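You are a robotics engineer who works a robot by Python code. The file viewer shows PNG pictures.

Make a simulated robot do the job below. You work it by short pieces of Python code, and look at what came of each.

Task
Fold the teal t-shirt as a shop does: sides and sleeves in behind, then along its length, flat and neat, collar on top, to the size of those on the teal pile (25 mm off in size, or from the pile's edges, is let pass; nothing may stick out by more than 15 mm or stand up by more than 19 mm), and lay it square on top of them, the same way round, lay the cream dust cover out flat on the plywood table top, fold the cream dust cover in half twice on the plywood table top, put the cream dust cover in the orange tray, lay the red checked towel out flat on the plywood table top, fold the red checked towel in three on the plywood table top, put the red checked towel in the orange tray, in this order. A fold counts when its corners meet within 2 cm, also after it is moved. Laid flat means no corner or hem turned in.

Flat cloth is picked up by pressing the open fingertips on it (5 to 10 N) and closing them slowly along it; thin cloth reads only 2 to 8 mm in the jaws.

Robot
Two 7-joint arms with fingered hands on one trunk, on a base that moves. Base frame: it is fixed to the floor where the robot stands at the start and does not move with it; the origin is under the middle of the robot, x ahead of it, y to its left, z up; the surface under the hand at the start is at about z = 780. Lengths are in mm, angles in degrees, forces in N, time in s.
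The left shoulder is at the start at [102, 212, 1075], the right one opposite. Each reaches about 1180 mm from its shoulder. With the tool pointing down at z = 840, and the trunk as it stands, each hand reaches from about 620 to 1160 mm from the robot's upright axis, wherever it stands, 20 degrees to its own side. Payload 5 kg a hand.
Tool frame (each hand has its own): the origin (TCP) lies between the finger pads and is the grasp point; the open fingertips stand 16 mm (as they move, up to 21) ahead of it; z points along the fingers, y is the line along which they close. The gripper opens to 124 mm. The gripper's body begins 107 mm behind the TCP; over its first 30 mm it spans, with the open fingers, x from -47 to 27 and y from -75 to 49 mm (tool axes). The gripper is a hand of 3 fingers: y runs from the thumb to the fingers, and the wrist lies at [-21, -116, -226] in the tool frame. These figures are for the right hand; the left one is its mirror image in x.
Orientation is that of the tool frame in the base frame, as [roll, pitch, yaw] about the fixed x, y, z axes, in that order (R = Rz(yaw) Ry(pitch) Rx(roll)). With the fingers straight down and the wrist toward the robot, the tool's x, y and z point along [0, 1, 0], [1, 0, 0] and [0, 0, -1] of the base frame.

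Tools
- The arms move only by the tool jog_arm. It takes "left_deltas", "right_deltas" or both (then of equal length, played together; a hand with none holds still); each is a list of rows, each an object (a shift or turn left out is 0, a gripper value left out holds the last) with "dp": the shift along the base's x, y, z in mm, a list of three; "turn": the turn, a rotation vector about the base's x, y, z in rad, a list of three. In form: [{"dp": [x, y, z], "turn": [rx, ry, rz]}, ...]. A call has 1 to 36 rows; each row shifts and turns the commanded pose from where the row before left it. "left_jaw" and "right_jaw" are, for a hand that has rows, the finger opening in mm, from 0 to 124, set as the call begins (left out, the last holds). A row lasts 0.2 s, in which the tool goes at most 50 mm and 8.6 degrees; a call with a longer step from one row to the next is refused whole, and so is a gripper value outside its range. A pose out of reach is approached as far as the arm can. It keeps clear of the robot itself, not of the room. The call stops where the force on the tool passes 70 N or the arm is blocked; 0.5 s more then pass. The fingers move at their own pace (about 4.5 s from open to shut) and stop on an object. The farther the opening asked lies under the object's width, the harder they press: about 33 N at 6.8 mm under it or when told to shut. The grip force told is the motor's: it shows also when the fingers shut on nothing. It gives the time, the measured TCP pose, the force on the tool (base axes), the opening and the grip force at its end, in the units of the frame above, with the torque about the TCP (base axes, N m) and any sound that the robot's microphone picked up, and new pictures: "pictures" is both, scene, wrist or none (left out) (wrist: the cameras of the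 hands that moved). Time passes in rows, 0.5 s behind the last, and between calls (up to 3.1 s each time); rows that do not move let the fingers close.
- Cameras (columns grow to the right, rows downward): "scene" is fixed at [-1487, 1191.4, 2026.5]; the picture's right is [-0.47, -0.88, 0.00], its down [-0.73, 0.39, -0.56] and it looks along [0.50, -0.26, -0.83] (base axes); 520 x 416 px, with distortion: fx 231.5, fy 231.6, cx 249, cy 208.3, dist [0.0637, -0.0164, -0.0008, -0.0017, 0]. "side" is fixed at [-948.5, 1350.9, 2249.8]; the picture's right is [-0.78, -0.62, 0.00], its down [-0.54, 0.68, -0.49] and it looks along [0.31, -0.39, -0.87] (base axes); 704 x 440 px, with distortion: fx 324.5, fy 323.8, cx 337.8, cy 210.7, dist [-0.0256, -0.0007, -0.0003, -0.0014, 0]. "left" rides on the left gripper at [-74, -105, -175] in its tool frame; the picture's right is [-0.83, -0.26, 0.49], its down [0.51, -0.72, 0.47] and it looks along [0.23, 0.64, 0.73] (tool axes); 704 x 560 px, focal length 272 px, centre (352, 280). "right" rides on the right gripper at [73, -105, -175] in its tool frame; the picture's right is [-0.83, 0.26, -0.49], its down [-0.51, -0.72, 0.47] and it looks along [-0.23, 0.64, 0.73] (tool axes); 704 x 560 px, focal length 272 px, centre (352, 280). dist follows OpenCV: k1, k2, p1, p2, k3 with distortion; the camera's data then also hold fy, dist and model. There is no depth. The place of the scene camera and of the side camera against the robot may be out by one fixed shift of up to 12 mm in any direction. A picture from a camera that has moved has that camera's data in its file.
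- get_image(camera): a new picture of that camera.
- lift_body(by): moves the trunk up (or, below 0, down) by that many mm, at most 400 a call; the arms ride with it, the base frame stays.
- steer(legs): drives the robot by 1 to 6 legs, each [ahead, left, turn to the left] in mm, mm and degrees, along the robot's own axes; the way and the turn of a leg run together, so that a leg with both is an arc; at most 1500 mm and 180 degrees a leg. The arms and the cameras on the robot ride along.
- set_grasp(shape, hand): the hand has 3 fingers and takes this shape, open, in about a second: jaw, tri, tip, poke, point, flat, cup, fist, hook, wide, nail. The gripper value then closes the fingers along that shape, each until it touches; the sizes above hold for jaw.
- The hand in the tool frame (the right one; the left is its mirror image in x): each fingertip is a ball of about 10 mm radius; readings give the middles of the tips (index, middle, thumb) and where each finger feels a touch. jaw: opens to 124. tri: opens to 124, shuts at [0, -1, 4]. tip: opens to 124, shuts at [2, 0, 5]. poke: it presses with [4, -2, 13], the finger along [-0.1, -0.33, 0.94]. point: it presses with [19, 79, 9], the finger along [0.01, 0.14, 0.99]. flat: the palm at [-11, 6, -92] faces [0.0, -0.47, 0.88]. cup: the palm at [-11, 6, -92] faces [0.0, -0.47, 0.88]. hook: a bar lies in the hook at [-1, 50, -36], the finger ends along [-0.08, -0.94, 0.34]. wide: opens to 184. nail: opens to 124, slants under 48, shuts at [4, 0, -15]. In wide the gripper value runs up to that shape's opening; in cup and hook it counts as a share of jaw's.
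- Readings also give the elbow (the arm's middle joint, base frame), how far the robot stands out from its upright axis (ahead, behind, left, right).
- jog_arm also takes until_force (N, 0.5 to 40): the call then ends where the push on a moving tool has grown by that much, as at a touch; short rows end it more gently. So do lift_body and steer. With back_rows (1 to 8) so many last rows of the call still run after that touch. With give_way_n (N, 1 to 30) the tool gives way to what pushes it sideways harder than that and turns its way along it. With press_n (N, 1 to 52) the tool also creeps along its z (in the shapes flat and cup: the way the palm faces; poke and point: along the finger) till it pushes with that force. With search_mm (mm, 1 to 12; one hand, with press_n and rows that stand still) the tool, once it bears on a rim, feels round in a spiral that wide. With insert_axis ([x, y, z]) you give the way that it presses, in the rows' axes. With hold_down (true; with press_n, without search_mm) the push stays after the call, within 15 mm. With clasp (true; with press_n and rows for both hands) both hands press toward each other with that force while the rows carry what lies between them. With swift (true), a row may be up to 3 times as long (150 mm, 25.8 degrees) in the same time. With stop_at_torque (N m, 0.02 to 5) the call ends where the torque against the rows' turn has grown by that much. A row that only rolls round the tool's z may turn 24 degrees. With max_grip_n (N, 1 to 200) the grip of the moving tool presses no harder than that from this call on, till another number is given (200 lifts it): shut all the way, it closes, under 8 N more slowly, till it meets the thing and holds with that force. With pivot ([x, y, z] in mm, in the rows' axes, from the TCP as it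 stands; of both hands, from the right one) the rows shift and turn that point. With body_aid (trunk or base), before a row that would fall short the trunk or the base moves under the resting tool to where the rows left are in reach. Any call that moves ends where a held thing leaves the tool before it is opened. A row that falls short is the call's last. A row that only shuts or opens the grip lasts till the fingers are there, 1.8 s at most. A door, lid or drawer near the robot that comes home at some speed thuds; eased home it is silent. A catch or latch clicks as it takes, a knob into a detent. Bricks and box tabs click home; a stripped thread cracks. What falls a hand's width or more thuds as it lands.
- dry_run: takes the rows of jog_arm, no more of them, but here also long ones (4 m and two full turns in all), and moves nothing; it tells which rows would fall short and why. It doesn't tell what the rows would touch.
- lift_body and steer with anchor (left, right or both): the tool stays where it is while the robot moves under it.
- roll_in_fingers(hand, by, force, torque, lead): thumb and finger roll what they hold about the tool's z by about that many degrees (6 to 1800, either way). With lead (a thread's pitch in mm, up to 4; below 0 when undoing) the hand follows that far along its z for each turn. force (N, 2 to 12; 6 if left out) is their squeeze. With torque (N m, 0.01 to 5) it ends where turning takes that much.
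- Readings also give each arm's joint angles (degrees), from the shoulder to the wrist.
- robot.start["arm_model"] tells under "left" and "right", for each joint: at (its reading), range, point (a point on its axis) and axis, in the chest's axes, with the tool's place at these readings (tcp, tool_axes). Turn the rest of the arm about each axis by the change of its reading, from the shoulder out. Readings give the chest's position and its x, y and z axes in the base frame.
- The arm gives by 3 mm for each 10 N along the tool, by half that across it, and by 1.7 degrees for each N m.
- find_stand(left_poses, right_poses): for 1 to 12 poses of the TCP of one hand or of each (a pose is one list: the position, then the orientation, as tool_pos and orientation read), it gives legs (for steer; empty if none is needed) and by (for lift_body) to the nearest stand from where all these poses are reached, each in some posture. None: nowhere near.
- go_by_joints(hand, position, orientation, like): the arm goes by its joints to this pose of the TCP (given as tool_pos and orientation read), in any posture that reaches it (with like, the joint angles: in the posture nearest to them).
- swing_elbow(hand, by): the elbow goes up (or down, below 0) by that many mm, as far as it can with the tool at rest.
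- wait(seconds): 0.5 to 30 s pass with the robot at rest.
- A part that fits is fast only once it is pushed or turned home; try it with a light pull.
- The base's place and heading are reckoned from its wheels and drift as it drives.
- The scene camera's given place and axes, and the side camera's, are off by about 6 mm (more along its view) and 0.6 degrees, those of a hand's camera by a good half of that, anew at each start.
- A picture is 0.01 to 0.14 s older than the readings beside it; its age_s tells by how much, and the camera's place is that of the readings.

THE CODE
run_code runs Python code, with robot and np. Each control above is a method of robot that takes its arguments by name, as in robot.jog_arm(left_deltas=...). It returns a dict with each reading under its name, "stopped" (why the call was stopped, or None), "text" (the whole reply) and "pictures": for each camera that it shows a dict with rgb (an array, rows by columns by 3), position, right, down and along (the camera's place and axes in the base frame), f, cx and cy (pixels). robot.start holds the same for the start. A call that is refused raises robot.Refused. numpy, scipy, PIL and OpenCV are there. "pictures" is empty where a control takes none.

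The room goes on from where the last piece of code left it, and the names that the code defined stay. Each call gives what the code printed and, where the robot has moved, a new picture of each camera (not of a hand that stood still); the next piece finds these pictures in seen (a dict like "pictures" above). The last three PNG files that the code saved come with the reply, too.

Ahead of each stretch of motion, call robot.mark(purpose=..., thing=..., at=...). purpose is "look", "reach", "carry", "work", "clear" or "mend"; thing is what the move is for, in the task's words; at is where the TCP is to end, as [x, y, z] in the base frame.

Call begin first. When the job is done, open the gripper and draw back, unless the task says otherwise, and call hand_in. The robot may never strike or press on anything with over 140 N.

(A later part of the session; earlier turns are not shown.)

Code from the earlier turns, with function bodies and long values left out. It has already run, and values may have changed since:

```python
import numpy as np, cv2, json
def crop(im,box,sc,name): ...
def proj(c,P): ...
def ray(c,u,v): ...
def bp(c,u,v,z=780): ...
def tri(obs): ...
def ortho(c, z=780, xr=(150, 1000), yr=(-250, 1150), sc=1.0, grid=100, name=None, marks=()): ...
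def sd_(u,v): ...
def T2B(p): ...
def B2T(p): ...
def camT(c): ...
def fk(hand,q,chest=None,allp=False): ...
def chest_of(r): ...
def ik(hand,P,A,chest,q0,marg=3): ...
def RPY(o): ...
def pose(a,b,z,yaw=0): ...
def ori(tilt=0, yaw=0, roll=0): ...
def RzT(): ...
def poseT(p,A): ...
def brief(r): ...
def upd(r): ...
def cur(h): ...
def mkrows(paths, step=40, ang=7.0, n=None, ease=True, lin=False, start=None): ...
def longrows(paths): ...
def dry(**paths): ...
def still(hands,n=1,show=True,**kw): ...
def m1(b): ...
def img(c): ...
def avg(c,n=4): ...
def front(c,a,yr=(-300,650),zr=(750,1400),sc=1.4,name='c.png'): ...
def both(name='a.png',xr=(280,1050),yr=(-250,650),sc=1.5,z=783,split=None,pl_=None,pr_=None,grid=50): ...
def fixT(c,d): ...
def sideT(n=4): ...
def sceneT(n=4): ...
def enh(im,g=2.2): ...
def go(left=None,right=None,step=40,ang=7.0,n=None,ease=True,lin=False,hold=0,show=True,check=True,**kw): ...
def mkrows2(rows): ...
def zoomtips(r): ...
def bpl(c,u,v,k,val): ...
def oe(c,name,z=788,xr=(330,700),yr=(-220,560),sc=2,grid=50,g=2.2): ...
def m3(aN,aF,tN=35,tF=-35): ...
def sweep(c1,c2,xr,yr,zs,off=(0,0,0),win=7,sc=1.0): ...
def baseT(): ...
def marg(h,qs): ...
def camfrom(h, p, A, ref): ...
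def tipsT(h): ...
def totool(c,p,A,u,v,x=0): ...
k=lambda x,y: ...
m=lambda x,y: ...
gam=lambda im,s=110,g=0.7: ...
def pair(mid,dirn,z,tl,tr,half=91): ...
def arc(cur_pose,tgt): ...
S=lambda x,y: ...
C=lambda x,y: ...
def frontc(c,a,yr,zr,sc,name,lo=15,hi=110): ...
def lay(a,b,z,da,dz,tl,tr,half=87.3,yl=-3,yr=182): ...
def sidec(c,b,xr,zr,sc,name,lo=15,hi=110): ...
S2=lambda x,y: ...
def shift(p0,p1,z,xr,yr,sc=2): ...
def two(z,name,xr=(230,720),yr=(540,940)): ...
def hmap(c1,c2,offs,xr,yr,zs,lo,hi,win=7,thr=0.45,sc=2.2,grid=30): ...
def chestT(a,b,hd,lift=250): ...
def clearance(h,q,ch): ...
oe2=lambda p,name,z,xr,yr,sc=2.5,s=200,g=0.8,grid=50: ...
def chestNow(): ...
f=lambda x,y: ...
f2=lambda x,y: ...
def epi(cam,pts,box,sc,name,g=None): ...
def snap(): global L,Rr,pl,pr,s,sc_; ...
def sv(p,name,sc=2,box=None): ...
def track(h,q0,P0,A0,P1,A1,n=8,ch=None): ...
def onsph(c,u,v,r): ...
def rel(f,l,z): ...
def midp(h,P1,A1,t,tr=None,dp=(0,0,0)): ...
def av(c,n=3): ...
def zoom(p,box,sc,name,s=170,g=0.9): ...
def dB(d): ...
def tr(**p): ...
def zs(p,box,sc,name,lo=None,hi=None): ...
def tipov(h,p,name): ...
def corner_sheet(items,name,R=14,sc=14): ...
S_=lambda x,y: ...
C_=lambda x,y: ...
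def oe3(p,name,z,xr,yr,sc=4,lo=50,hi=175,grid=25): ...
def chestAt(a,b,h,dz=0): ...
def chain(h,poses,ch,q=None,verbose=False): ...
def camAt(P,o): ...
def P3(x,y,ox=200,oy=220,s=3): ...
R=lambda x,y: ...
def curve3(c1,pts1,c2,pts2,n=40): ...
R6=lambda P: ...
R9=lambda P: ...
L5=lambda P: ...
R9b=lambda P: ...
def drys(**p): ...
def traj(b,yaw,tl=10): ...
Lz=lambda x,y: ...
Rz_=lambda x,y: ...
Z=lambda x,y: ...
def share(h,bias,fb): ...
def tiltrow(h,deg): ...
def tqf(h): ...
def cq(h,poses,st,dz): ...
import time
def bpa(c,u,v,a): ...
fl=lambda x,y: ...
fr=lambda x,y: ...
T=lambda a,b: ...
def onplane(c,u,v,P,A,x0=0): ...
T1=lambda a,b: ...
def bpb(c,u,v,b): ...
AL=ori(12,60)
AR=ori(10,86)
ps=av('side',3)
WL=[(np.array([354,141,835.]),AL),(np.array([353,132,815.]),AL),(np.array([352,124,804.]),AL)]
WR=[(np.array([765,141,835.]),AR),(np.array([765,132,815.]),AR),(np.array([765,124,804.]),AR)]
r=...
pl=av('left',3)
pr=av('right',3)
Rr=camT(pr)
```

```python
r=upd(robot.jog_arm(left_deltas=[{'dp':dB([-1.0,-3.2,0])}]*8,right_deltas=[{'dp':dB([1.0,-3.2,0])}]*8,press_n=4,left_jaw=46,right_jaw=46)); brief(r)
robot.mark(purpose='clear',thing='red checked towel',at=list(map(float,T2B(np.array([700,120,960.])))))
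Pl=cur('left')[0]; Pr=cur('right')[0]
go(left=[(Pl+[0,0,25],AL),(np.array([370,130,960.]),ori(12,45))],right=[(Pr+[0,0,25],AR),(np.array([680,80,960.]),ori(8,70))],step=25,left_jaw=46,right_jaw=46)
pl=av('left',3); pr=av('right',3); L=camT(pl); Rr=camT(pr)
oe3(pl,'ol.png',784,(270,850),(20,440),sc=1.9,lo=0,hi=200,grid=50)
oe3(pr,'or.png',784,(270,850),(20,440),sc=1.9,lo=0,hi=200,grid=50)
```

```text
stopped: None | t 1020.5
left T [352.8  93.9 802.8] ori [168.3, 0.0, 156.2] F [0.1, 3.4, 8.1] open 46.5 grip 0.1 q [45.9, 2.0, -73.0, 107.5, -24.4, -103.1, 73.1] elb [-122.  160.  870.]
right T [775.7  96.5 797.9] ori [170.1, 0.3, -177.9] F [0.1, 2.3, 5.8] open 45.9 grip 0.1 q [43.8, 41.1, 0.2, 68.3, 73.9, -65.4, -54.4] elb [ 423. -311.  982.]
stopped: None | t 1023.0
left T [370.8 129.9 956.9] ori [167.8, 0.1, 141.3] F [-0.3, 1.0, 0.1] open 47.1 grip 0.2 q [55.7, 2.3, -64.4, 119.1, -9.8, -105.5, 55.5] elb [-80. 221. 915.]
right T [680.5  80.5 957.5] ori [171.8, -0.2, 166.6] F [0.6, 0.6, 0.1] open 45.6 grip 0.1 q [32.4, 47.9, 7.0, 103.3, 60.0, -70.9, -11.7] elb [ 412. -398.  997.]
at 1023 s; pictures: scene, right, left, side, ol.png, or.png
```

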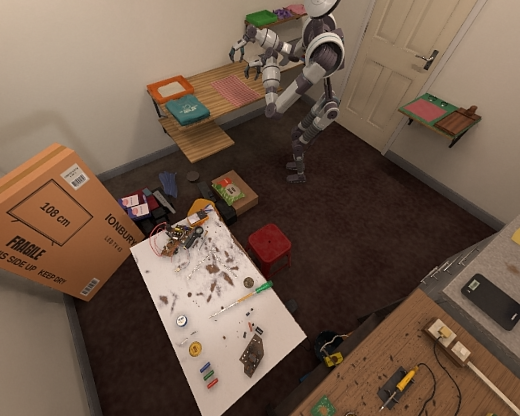

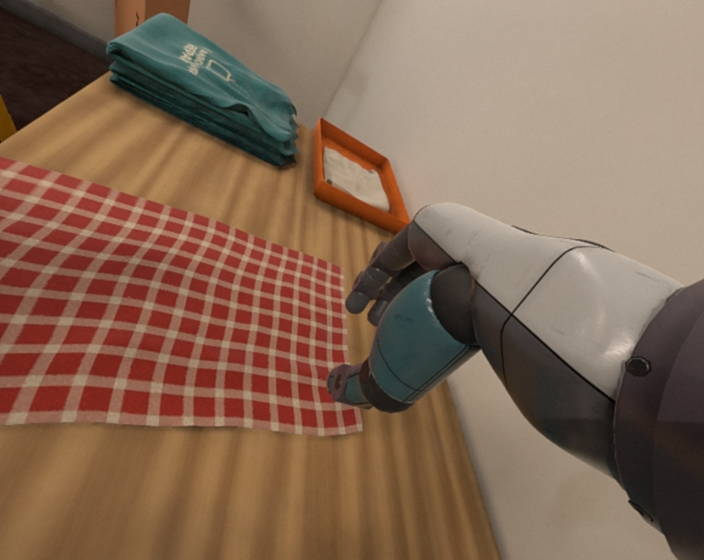

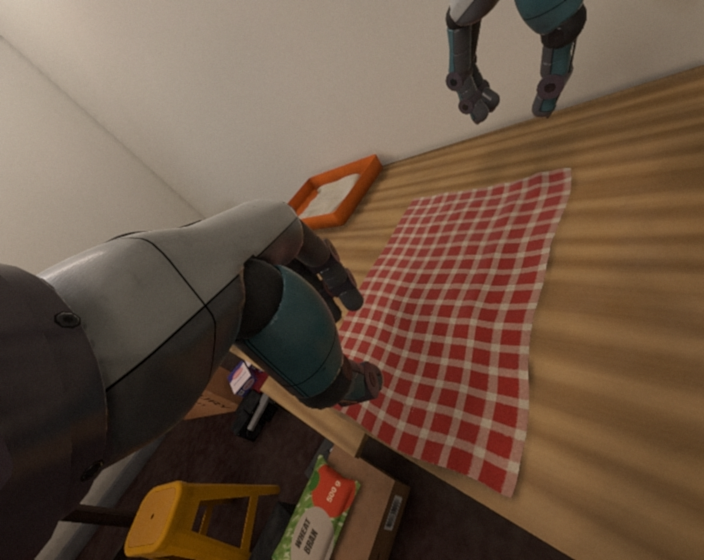

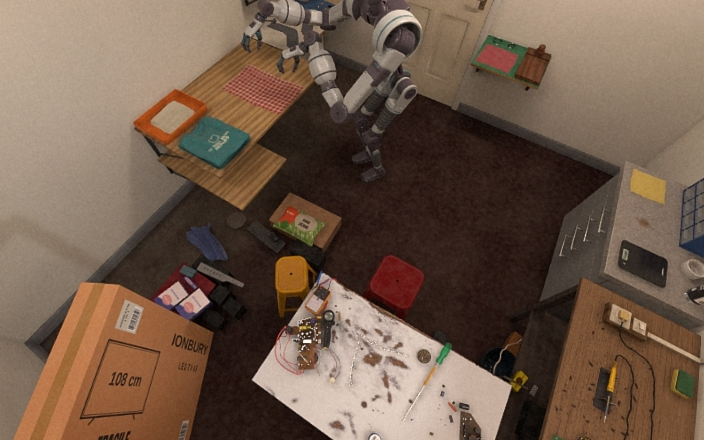

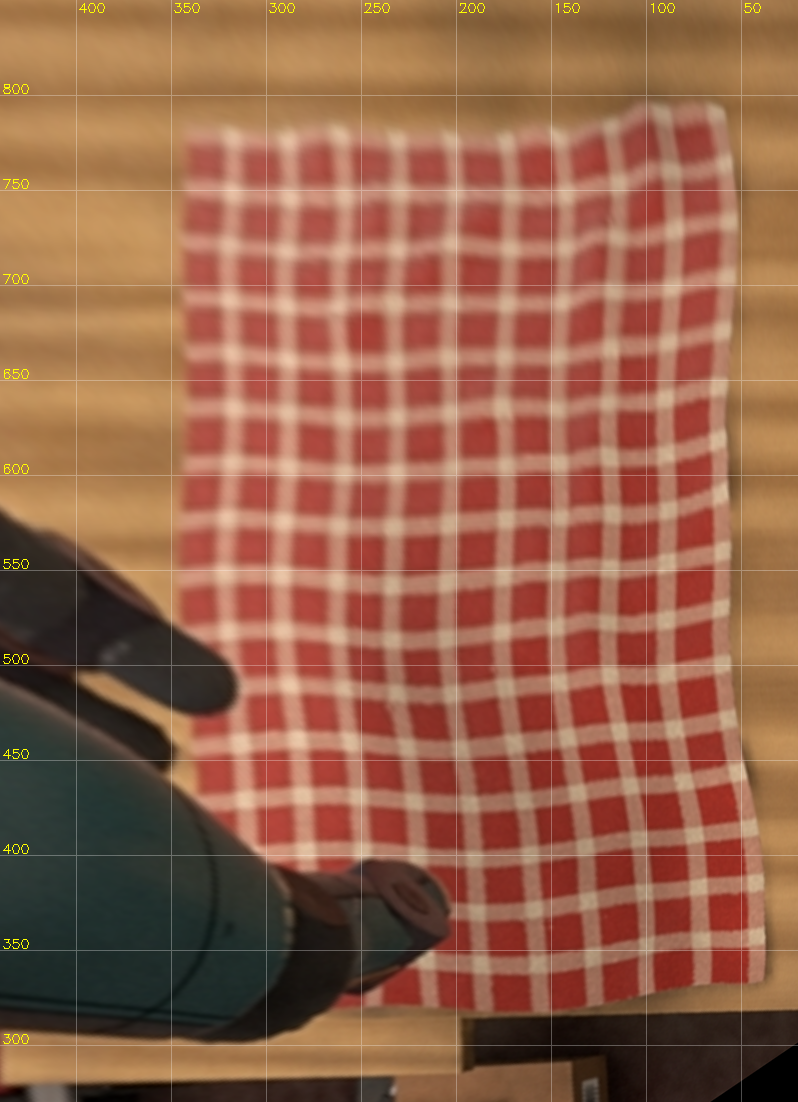

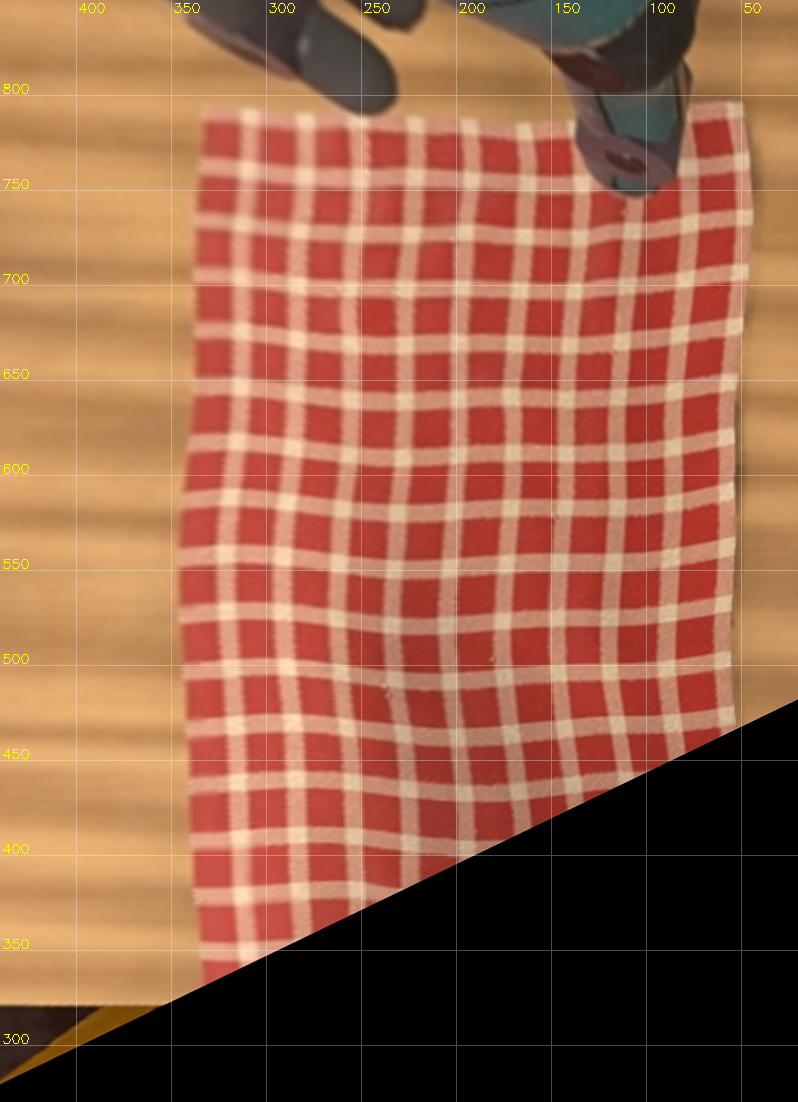

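```python
print(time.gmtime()[3:6])
robot.mark(purpose='reach',thing='red checked towel',at=list(map(float,T2B(np.array([378,75,800.])))))
WL=[(np.array([280,340,1020.]),ori(10,45)),(np.array([205,455,1050.]),ori(8,42))]
WR=[(np.array([510,210,1020.]),ori(8,65)),(np.array([376,309,1050.]),ori(8,58))]
go(left=WL,right=WR,step=35,left_jaw=14,right_jaw=14)
r=upd(robot.steer(legs=[arc(baseT(),(-337,150,3))])); brief(r); print(baseT())
if not r['stopped']:
    r=upd(robot.lift_body(by=-160)); brief(r)
pl=av('left',3); pr=av('right',3); L=camT(pl); Rr=camT(pr)
oe3(pl,'ol.png',784,(270,850),(-10,410),sc=1.9,lo=0,hi=200,grid=50)
oe3(pr,'or.png',784,(270,850),(-10,410),sc=1.9,lo=0,hi=200,grid=50)
```

```text
(20, 35, 17)
stopped: None | t 1026.4
left T [ 205.6  455.1 1049.5] ori [171.7, 0.0, 138.4] F [-0.6, 0.6, 0.7] open 15.3 grip 0.0 q [59.5, 31.0, -31.0, 122.2, 28.1, -93.9, 34.4] elb [-273.  370.  991.]
right T [ 375.8  308.3 1049.4] ori [172.1, -0.1, 154.4] F [0.7, 0.5, 0.0] open 14.1 grip 0.0 q [55.6, 23.4, -26.1, 123.9, 19.8, -100.7, 31.5] elb [ 379. -142.  952.]
stopped: None | t 1030.3
left T [ 357.1  298.7 1049.8] ori [171.7, 0.0, 88.2] F [0.2, 0.7, 0.1] open 15.3 grip 0.1 q [59.5, 31.0, -31.0, 122.2, 28.0, -93.9, 34.4] elb [-15. 610. 991.]
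right T [ 353.5   72.9 1049.7] ori [172.1, -0.1, 104.3] F [0.6, -0.1, 0.0] open 14.1 grip 0.0 q [55.6, 23.4, -26.1, 123.8, 19.9, -100.6, 31.5] elb [   9. -219.  952.]
(np.float64(-336.0968833382249), np.float64(155.2187327945041), 2.000000000000001)
stopped: None | t 1032.9
left T [356.6 297.6 891.2] ori [171.6, 0.2, 88.2] F [0.5, 1.0, 0.6] open 15.3 grip 0.1 q [65.8, 24.8, -23.4, 127.5, 23.5, -100.3, 28.3] elb [  0. 567. 783.]
right T [353.7  72.2 891.1] ori [171.9, -0.2, 104.4] F [0.7, -0.2, 0.0] open 14.1 grip 0.1 q [63.2, 17.5, -20.5, 129.0, 14.9, -105.9, 25.2] elb [  21. -174.  755.]
at 1033 s; pictures: scene, right, left, side, ol.png, or.png
```

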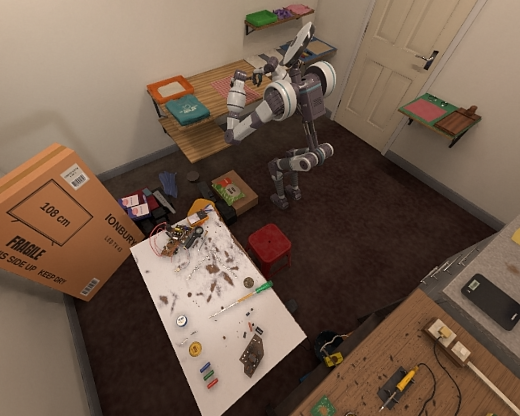

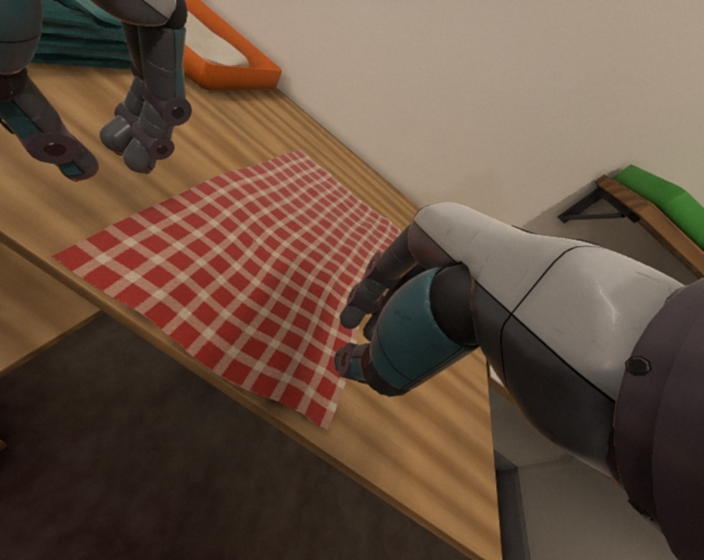

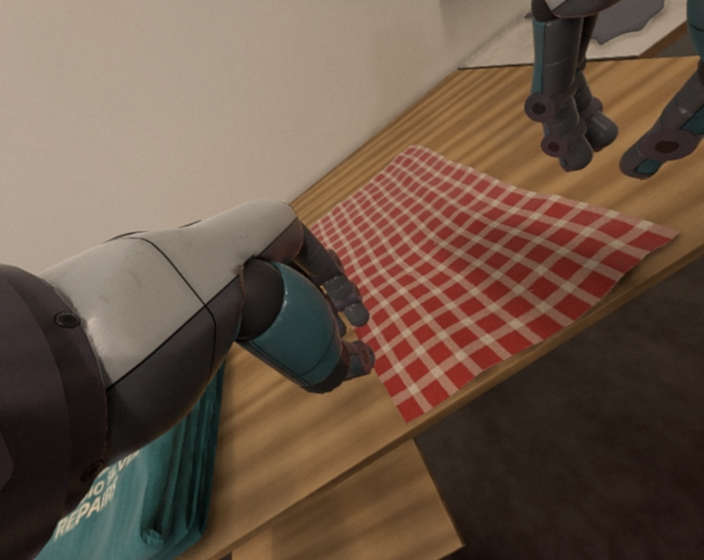

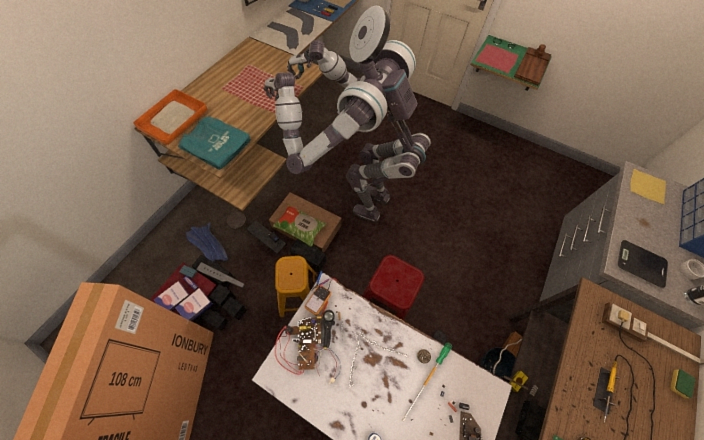

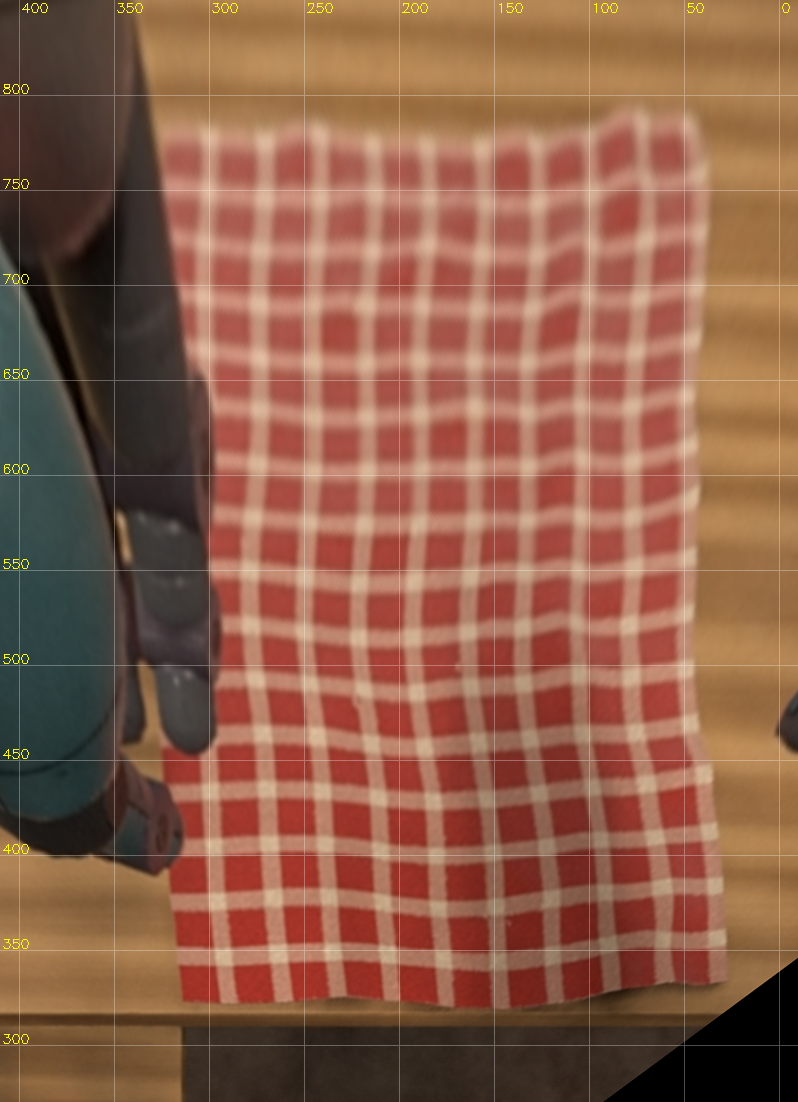

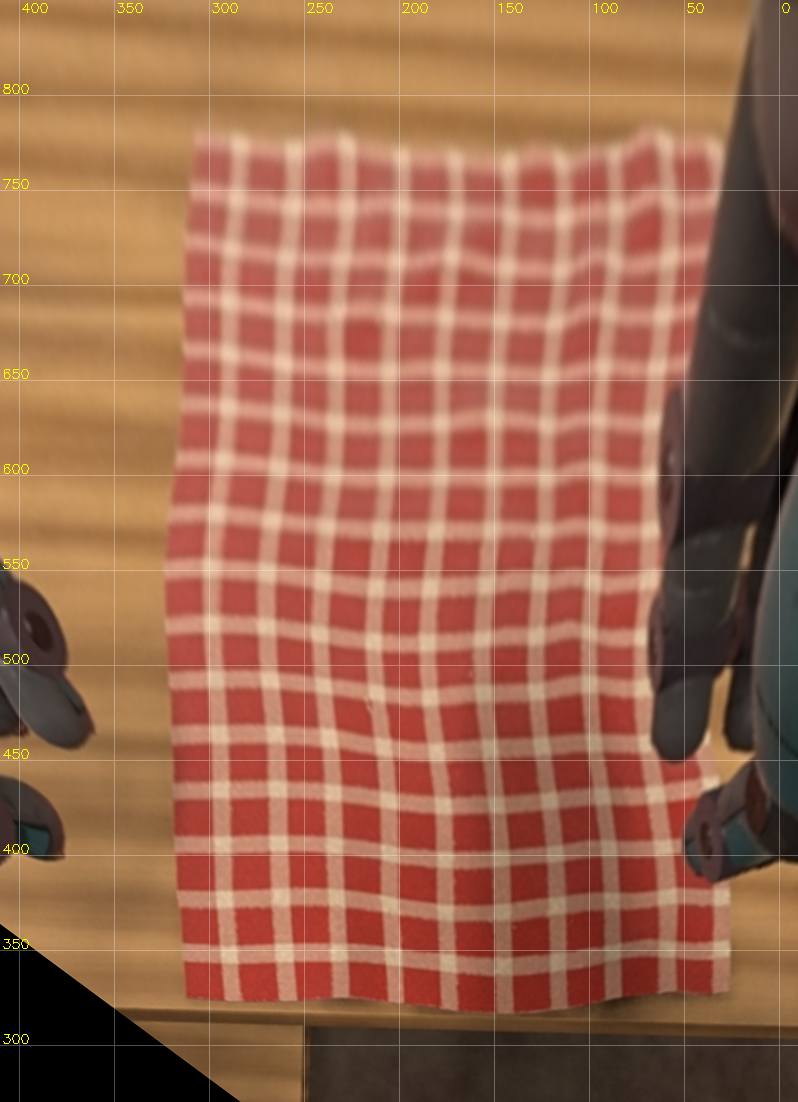

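```python
for h in ('left','right'):
    r=upd(robot.swing_elbow(hand=h,by=230))
brief(r)
AL=ori(10,-5); AR=ori(10,8)
go(left=[(np.array([385,284,830.]),AL),(np.array([388,283,803.]),AL)],right=[(np.array([388,64,830.]),AR),(np.array([391,63,803.]),AR)],step=20,left_jaw=14,right_jaw=14)
still(['left','right'],6,press_n=5,left_jaw=14,right_jaw=14); print(tipsT('left'),tipsT('right'))
```

```text
stopped: None | t 1037.2
left T [356.7 298.1 889.8] ori [171.9, -0.1, 88.3] F [0.5, 0.8, 0.4] open 15.3 grip 0.0 q [96.5, 50.7, -64.3, 127.4, 39.7, -80.5, 60.2] elb [  32.  731. 1002.]
right T [353.7  72.2 889.3] ori [171.9, 0.1, 104.1] F [0.8, -0.1, 0.0] open 14.4 grip 0.2 q [92.8, 47.6, -60.6, 129.0, 36.1, -87.6, 63.0] elb [  77. -373.  976.]
stopped: None | t 1039.1
left T [388.  282.3 802.9] ori [169.8, -0.2, 91.4] F [0.5, 0.6, 0.8] open 15.3 grip 0.0 q [90.2, 46.8, -68.6, 121.5, 27.0, -75.9, 64.4] elb [ 34. 707. 956.]
right T [391.3  63.  803.4] ori [170.3, -0.3, 104.4] F [0.9, 0.0, 0.0] open 14.4 grip 0.1 q [86.6, 48.1, -64.2, 122.4, 27.3, -76.2, 62.5] elb [  55. -376.  945.]
stopped: None | t 1040.6
left T [388.7 282.  800. ] ori [169.9, -0.1, 91.4] F [1.0, 1.3, 5.7] open 13.2 grip 0.1 q [89.9, 46.6, -68.5, 121.1, 26.8, -75.5, 64.2] elb [ 34. 707. 954.]
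right T [391.5  63.4 799.6] ori [170.4, -0.4, 104.4] F [-1.3, -0.7, 5.6] open 14.4 grip 0.1 q [86.3, 48.0, -64.2, 121.9, 27.3, -75.9, 62.4] elb [  54. -375.  943.]
[[404.3 271.5 797.6]
 [408.  295.7 797.3]
 [373.5 283.1 793.3]] [[408.1  74.4 797.5]
 [410.7  50.4 796.8]
 [374.6  61.4 792.8]]
at 1041 s; pictures: scene, right, left, side
```

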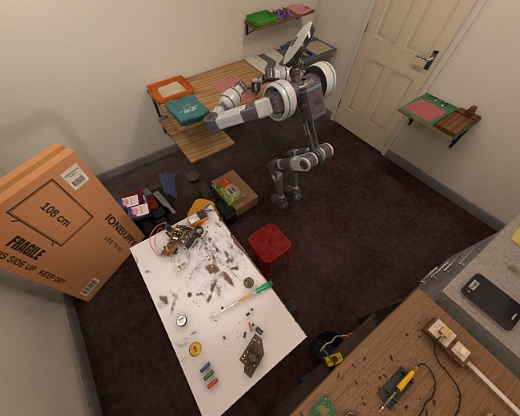

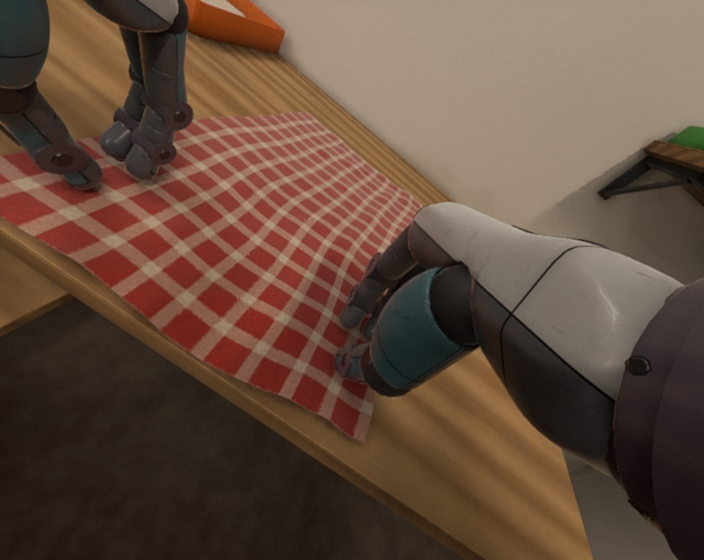

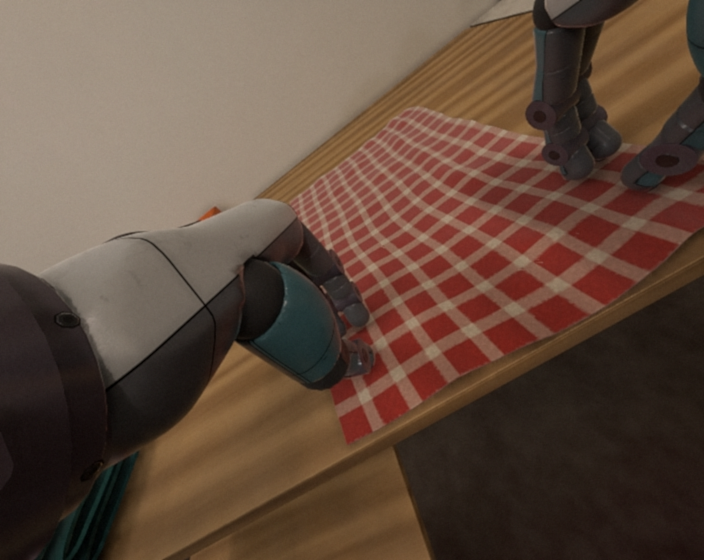

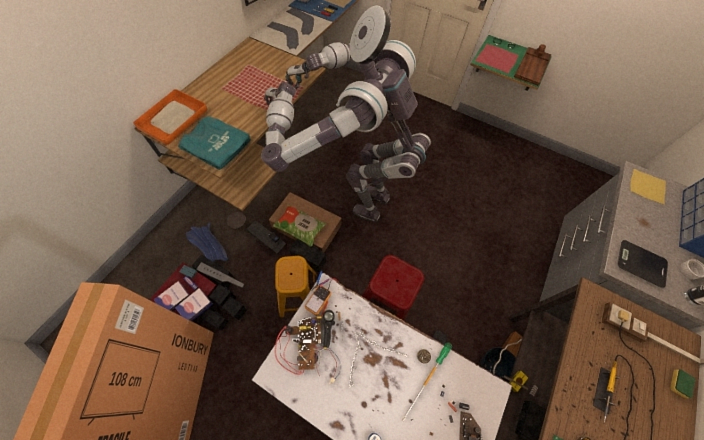

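```python
robot.mark(purpose='work',thing='red checked towel',at=list(map(float,T2B(np.array([340,69,800.])))))
xs=np.array([2,4,6,7,7,7,7,6,4,2.]); xs/=xs.sum()
r=upd(robot.jog_arm(left_deltas=[{'dp':dB([-47*x,9*x,0])} for x in xs],right_deltas=[{'dp':dB([-52*x,6*x,0])} for x in xs],press_n=5,left_jaw=14,right_jaw=14)); brief(r)
pl=av('left',3); pr=av('right',3); L=camT(pl); Rr=camT(pr)
oe3(pl,'ol.png',784,(250,800),(-10,410),sc=1.9,lo=0,hi=200,grid=50)
oe3(pr,'or.png',784,(250,800),(-10,410),sc=1.9,lo=0,hi=200,grid=50)
```

```text
stopped: None | t 1043.1
left T [343.3 291.  800. ] ori [169.7, 0.0, 91.4] F [3.4, 0.5, 9.5] open 14.7 grip 0.1 q [87.2, 49.9, -67.9, 127.7, 25.0, -77.7, 66.4] elb [  9. 726. 952.]
right T [341.6  69.4 799.3] ori [170.2, -0.5, 104.3] F [4.0, 0.0, 10.3] open 15.6 grip 0.1 q [83.6, 49.3, -64.0, 128.9, 24.5, -79.9, 65.5] elb [  39. -383.  934.]
at 1044 s; pictures: scene, right, left, side, ol.png, or.png
```

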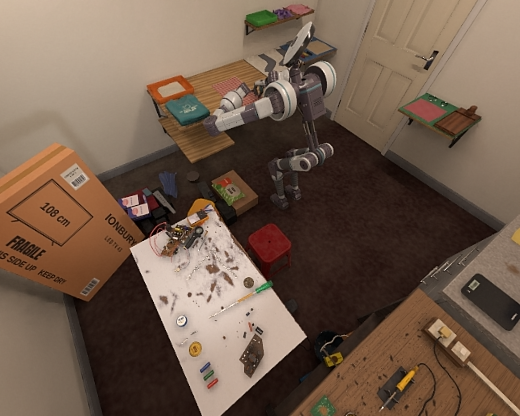

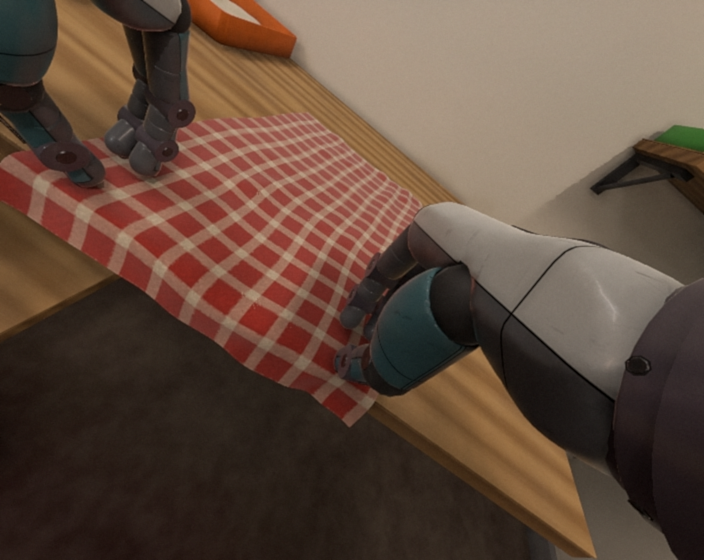

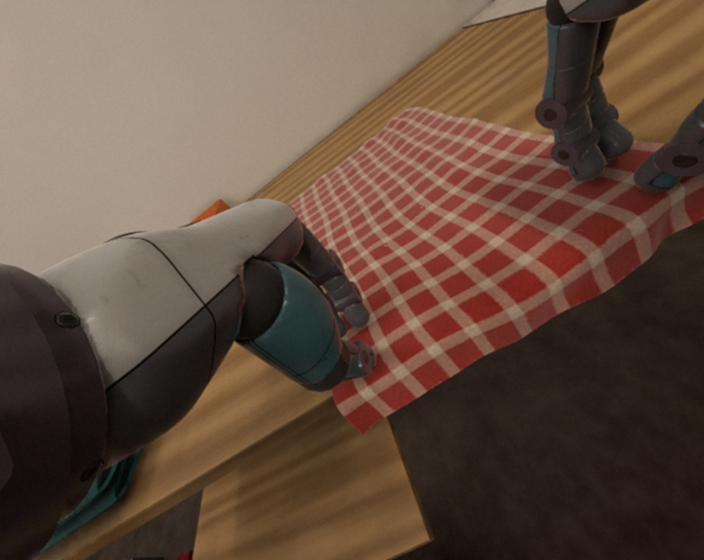

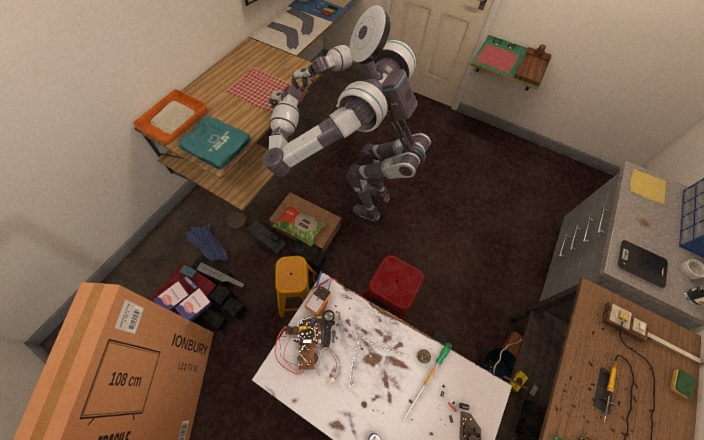

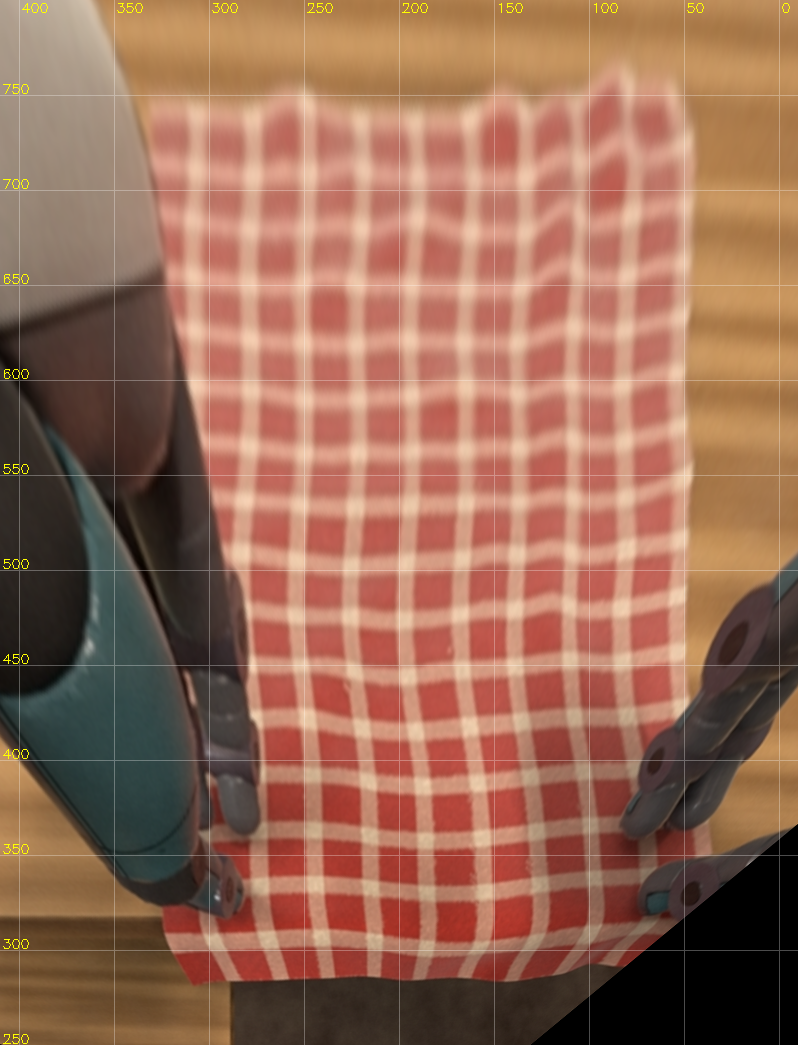

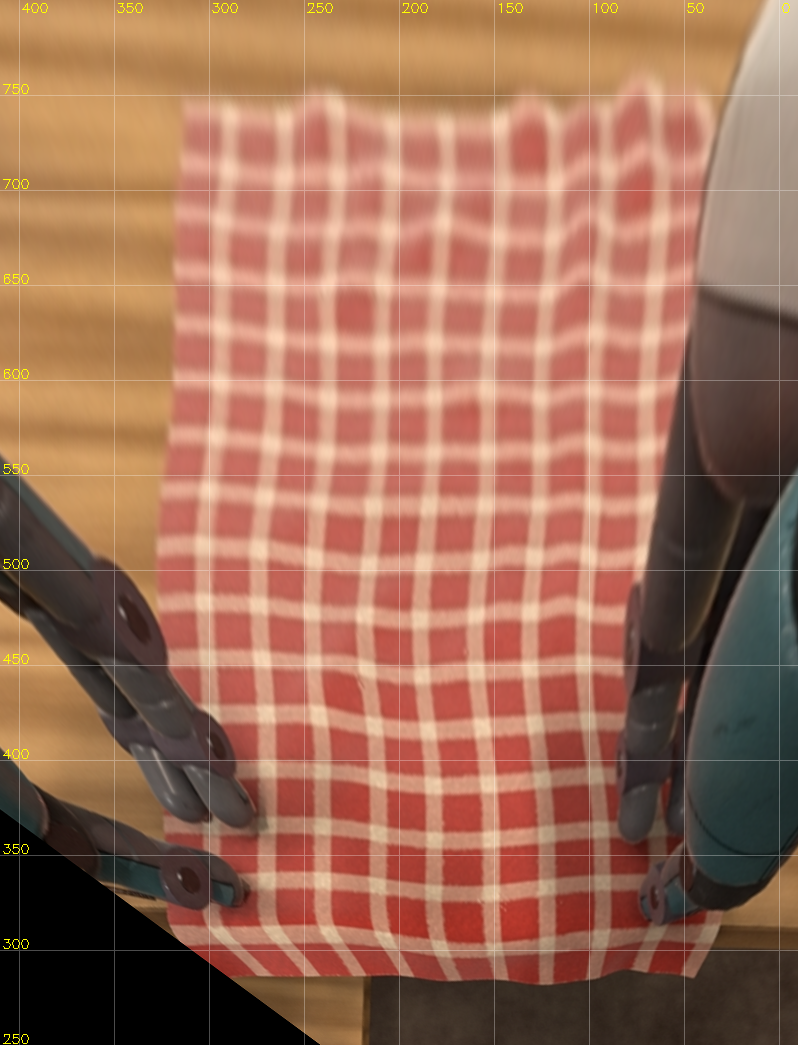

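```python
robot.mark(purpose='reach',thing='red checked towel',at=list(map(float,T2B(np.array([294,52,782.])))))
AL=ori(85,-5); AR=ori(85,8)
WL=[(np.array([338,293,828.]),ori(12,-5)),(np.array([268,300,825.]),ori(48,-5)),(np.array([240,303,775.]),AL)]
WR=[(np.array([336,66,828.]),ori(12,8)),(np.array([264,56,825.]),ori(48,8)),(np.array([237,52,775.]),AR)]
go(left=[(cur('left')[0]+[-1,0,14],cur('left')[1])],right=[(cur('right')[0]+[-1,0,14],cur('right')[1])],n=2,ease=False,show=False,left_jaw=14,right_jaw=14)
go(left=WL,right=WR,step=30,left_jaw=72,right_jaw=72)
pl=av('left',3); pr=av('right',3); L=camT(pl); Rr=camT(pr)
sv(pl,'l.png',1.5); sv(pr,'r.png',1.5); print(tipsT('left'),tipsT('right'))
```

```text
stopped: None | t 1048.7
left T [240.6 303.9 774.3] ori [94.9, -0.2, 90.8] F [0.4, 0.7, 0.7] open 68.7 grip 0.1 q [54.8, 52.0, -79.5, 118.8, -97.9, -79.4, 118.2] elb [-146.  731.  840.]
right T [237.   52.4 774.6] ori [94.9, 0.2, 104.5] F [4.5, 2.2, -3.2] open 69.3 grip 0.0 q [52.0, 51.3, -77.8, 119.8, -99.0, -79.6, 116.2] elb [-118. -400.  830.]
[[249.2 294.2 818.6]
 [251.  317.9 819.4]
 [240.2 304.6 727.6]] [[244.4  62.8 819.7]
 [247.   37.9 821. ]
 [237.   52.2 729. ]]
at 1049 s; pictures: scene, right, left, side, l.png, r.png
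```

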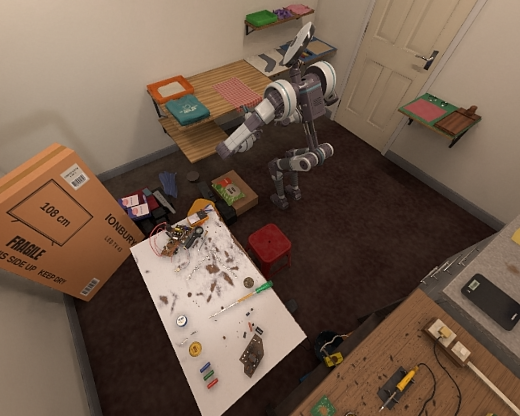

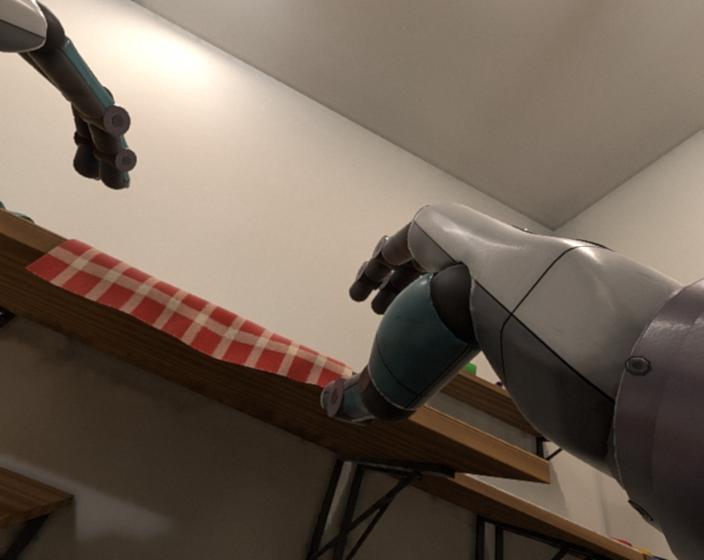

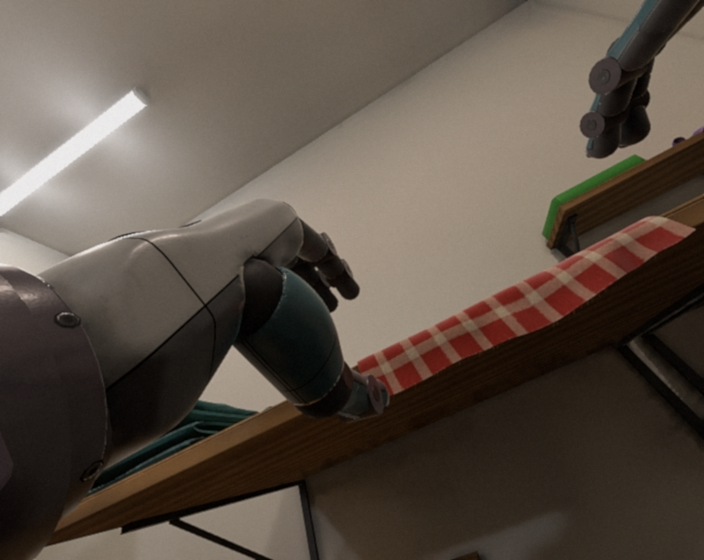

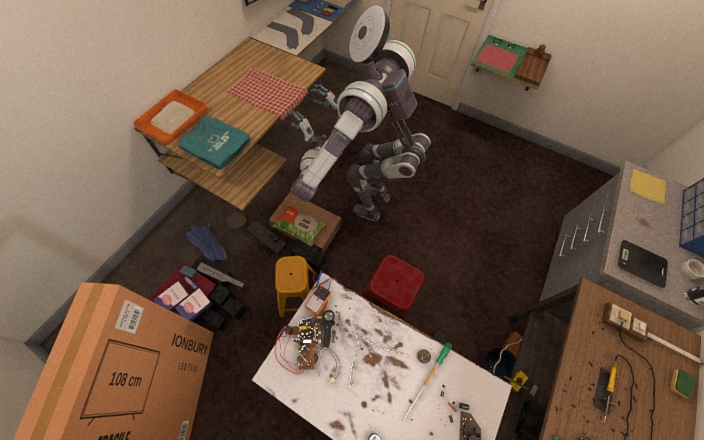

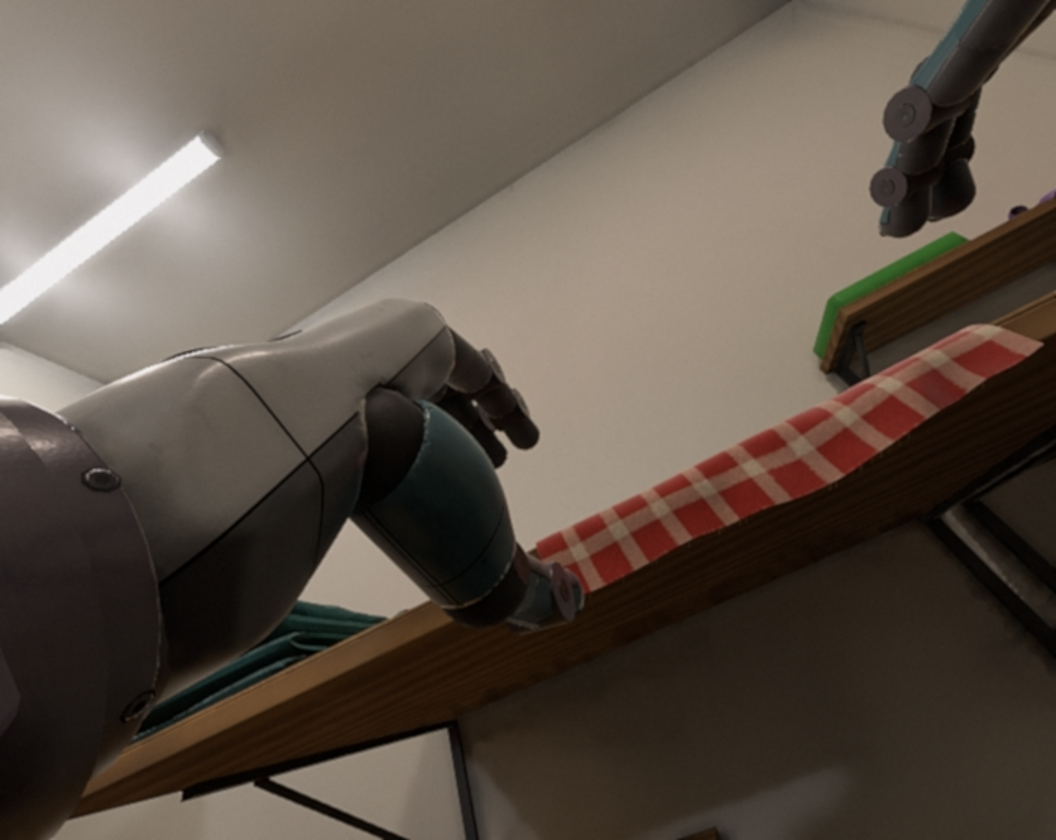

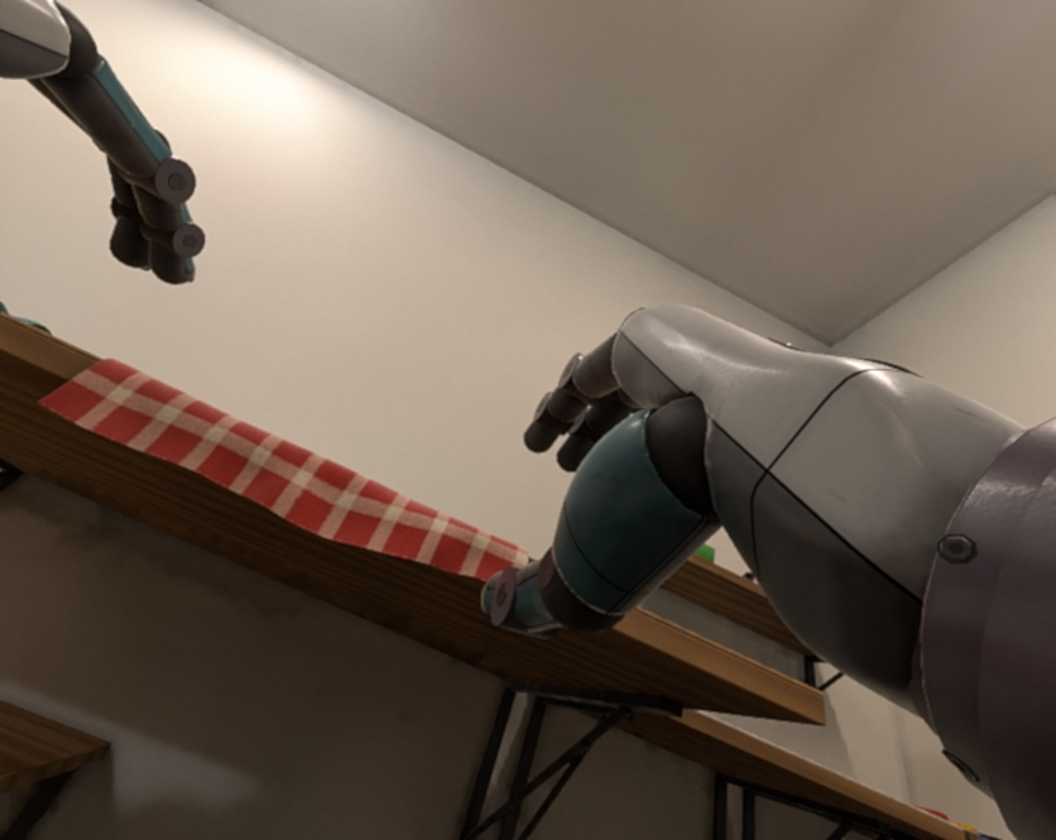

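```python
print(T((592,588),(85,426)),T((972,386),(467,574)),T((780,503),(280,515)))
print('corners',bpa(Rr,38/1.5,402/1.5,296),bpa(L,1043/1.5-2,344/1.5,292))
```

```text
(array([339.59889707, 307.89918555, 744.10427875]), [array([0.6, 1.2]), array([ 1.1, -1.2])]) (array([324.35764164,  58.2230544 , 753.67245094]), [array([2.6, 2.4]), array([ 1. , -2.6])]) (array([328.27415099, 179.47517034, 740.83066136]), [array([1.4, 1.9]), array([ 1.2, -1.9])])
corners [296.  302.  735.7] [292.   43.5 751.6]
at 1049 s; pictures: none, as the robot has not moved
```

```python
print('left: top edge',bpb(Rr,103/1.5,359/1.5,322),'corner',bpb(Rr,38/1.5,402/1.5,322))
print('right: top edge',bpb(L,1000/1.5-2,326/1.5,35),'corner',bpb(L,1043/1.5-2,344/1.5,35), bpb(L,1043/1.5,344/1.5,35))
print('own: left stripe',[bpa(L,592/1.5-1,588/1.5,a) for a in (295,305,315)],'right',[bpa(Rr,467/1.5,574/1.5,a) for a in (290,300,310)])
print('table',bpa(L,520/1.5-1,548/1.5,317),bpa(L,400/1.5-1,617/1.5,317),bpa(Rr,700/1.5,640/1.5,312))
```

```text
left: top edge [324. 322. 780.] corner [321. 322. 741.]
right: top edge [307.  35. 774.] corner [302.  35. 754.] [301.  35. 754.]
own: left stripe [array([295. , 297.9, 735.6]), array([305. , 300. , 737.7]), array([315. , 302. , 739.8])] right [array([290. ,  63.1, 742.9]), array([300. ,  61.7, 745.2]), array([310. ,  60.3, 747.6])]
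table [317.  339.5 783.3] [317.  442.2 776. ] [ 312.  -113.2  771.6]
at 1049 s; pictures: none, as the robot has not moved
```

```python
WL=[(np.array([280,303,766.]),AL),(np.array([335,303,766.]),AL)]
WR=[(np.array([277,52,769.]),AR),(np.array([330,52,769.]),AR)]
go(left=WL,right=WR,step=16,left_jaw=72,right_jaw=72,show=False)
pl0=av('left',2); pr0=av('right',2); sv(pl0,'l0.png',1.5)
WL=[(np.array([333,303,775.]),AL),(np.array([316,303,782.]),AL),(np.array([303,303,796.]),AL),(np.array([299,303,806.]),AL)]
WR=[(np.array([328,52,779.]),AR),(np.array([311,52,785.]),AR),(np.array([298,52,797.]),AR),(np.array([294,52,806.]),AR)]
go(left=WL,right=WR,step=7,left_jaw=72,right_jaw=72)
pl=av('left',3); pr=av('right',3); L=camT(pl); Rr=camT(pr)
sv(pl,'l.png',1.5); sv(pr,'r.png',1.5); print(tipsT('left'),tipsT('right'))
```

```text
stopped: None | t 1053.5
left T [299.2 303.5 806. ] ori [95.0, -0.2, 91.3] F [0.3, 0.8, 0.2] open 68.7 grip 0.0 q [59.4, 50.8, -76.5, 118.0, -92.0, -75.0, 117.3] elb [-117.  725.  845.]
right T [293.6  52.6 807. ] ori [95.1, -0.1, 104.3] F [4.2, 2.3, -3.2] open 69.3 grip 0.1 q [55.9, 50.7, -73.9, 119.5, -93.2, -75.0, 115.9] elb [ -94. -396.  837.]
[[308.  293.8 850.3]
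 [309.5 317.6 851.1]
 [298.7 304.2 759.3]] [[301.2  62.8 852.1]
 [303.8  37.8 853.2]
 [293.5  52.6 761.4]]
at 1054 s; pictures: scene, right, left, side, l0.png, l.png, r.png
```

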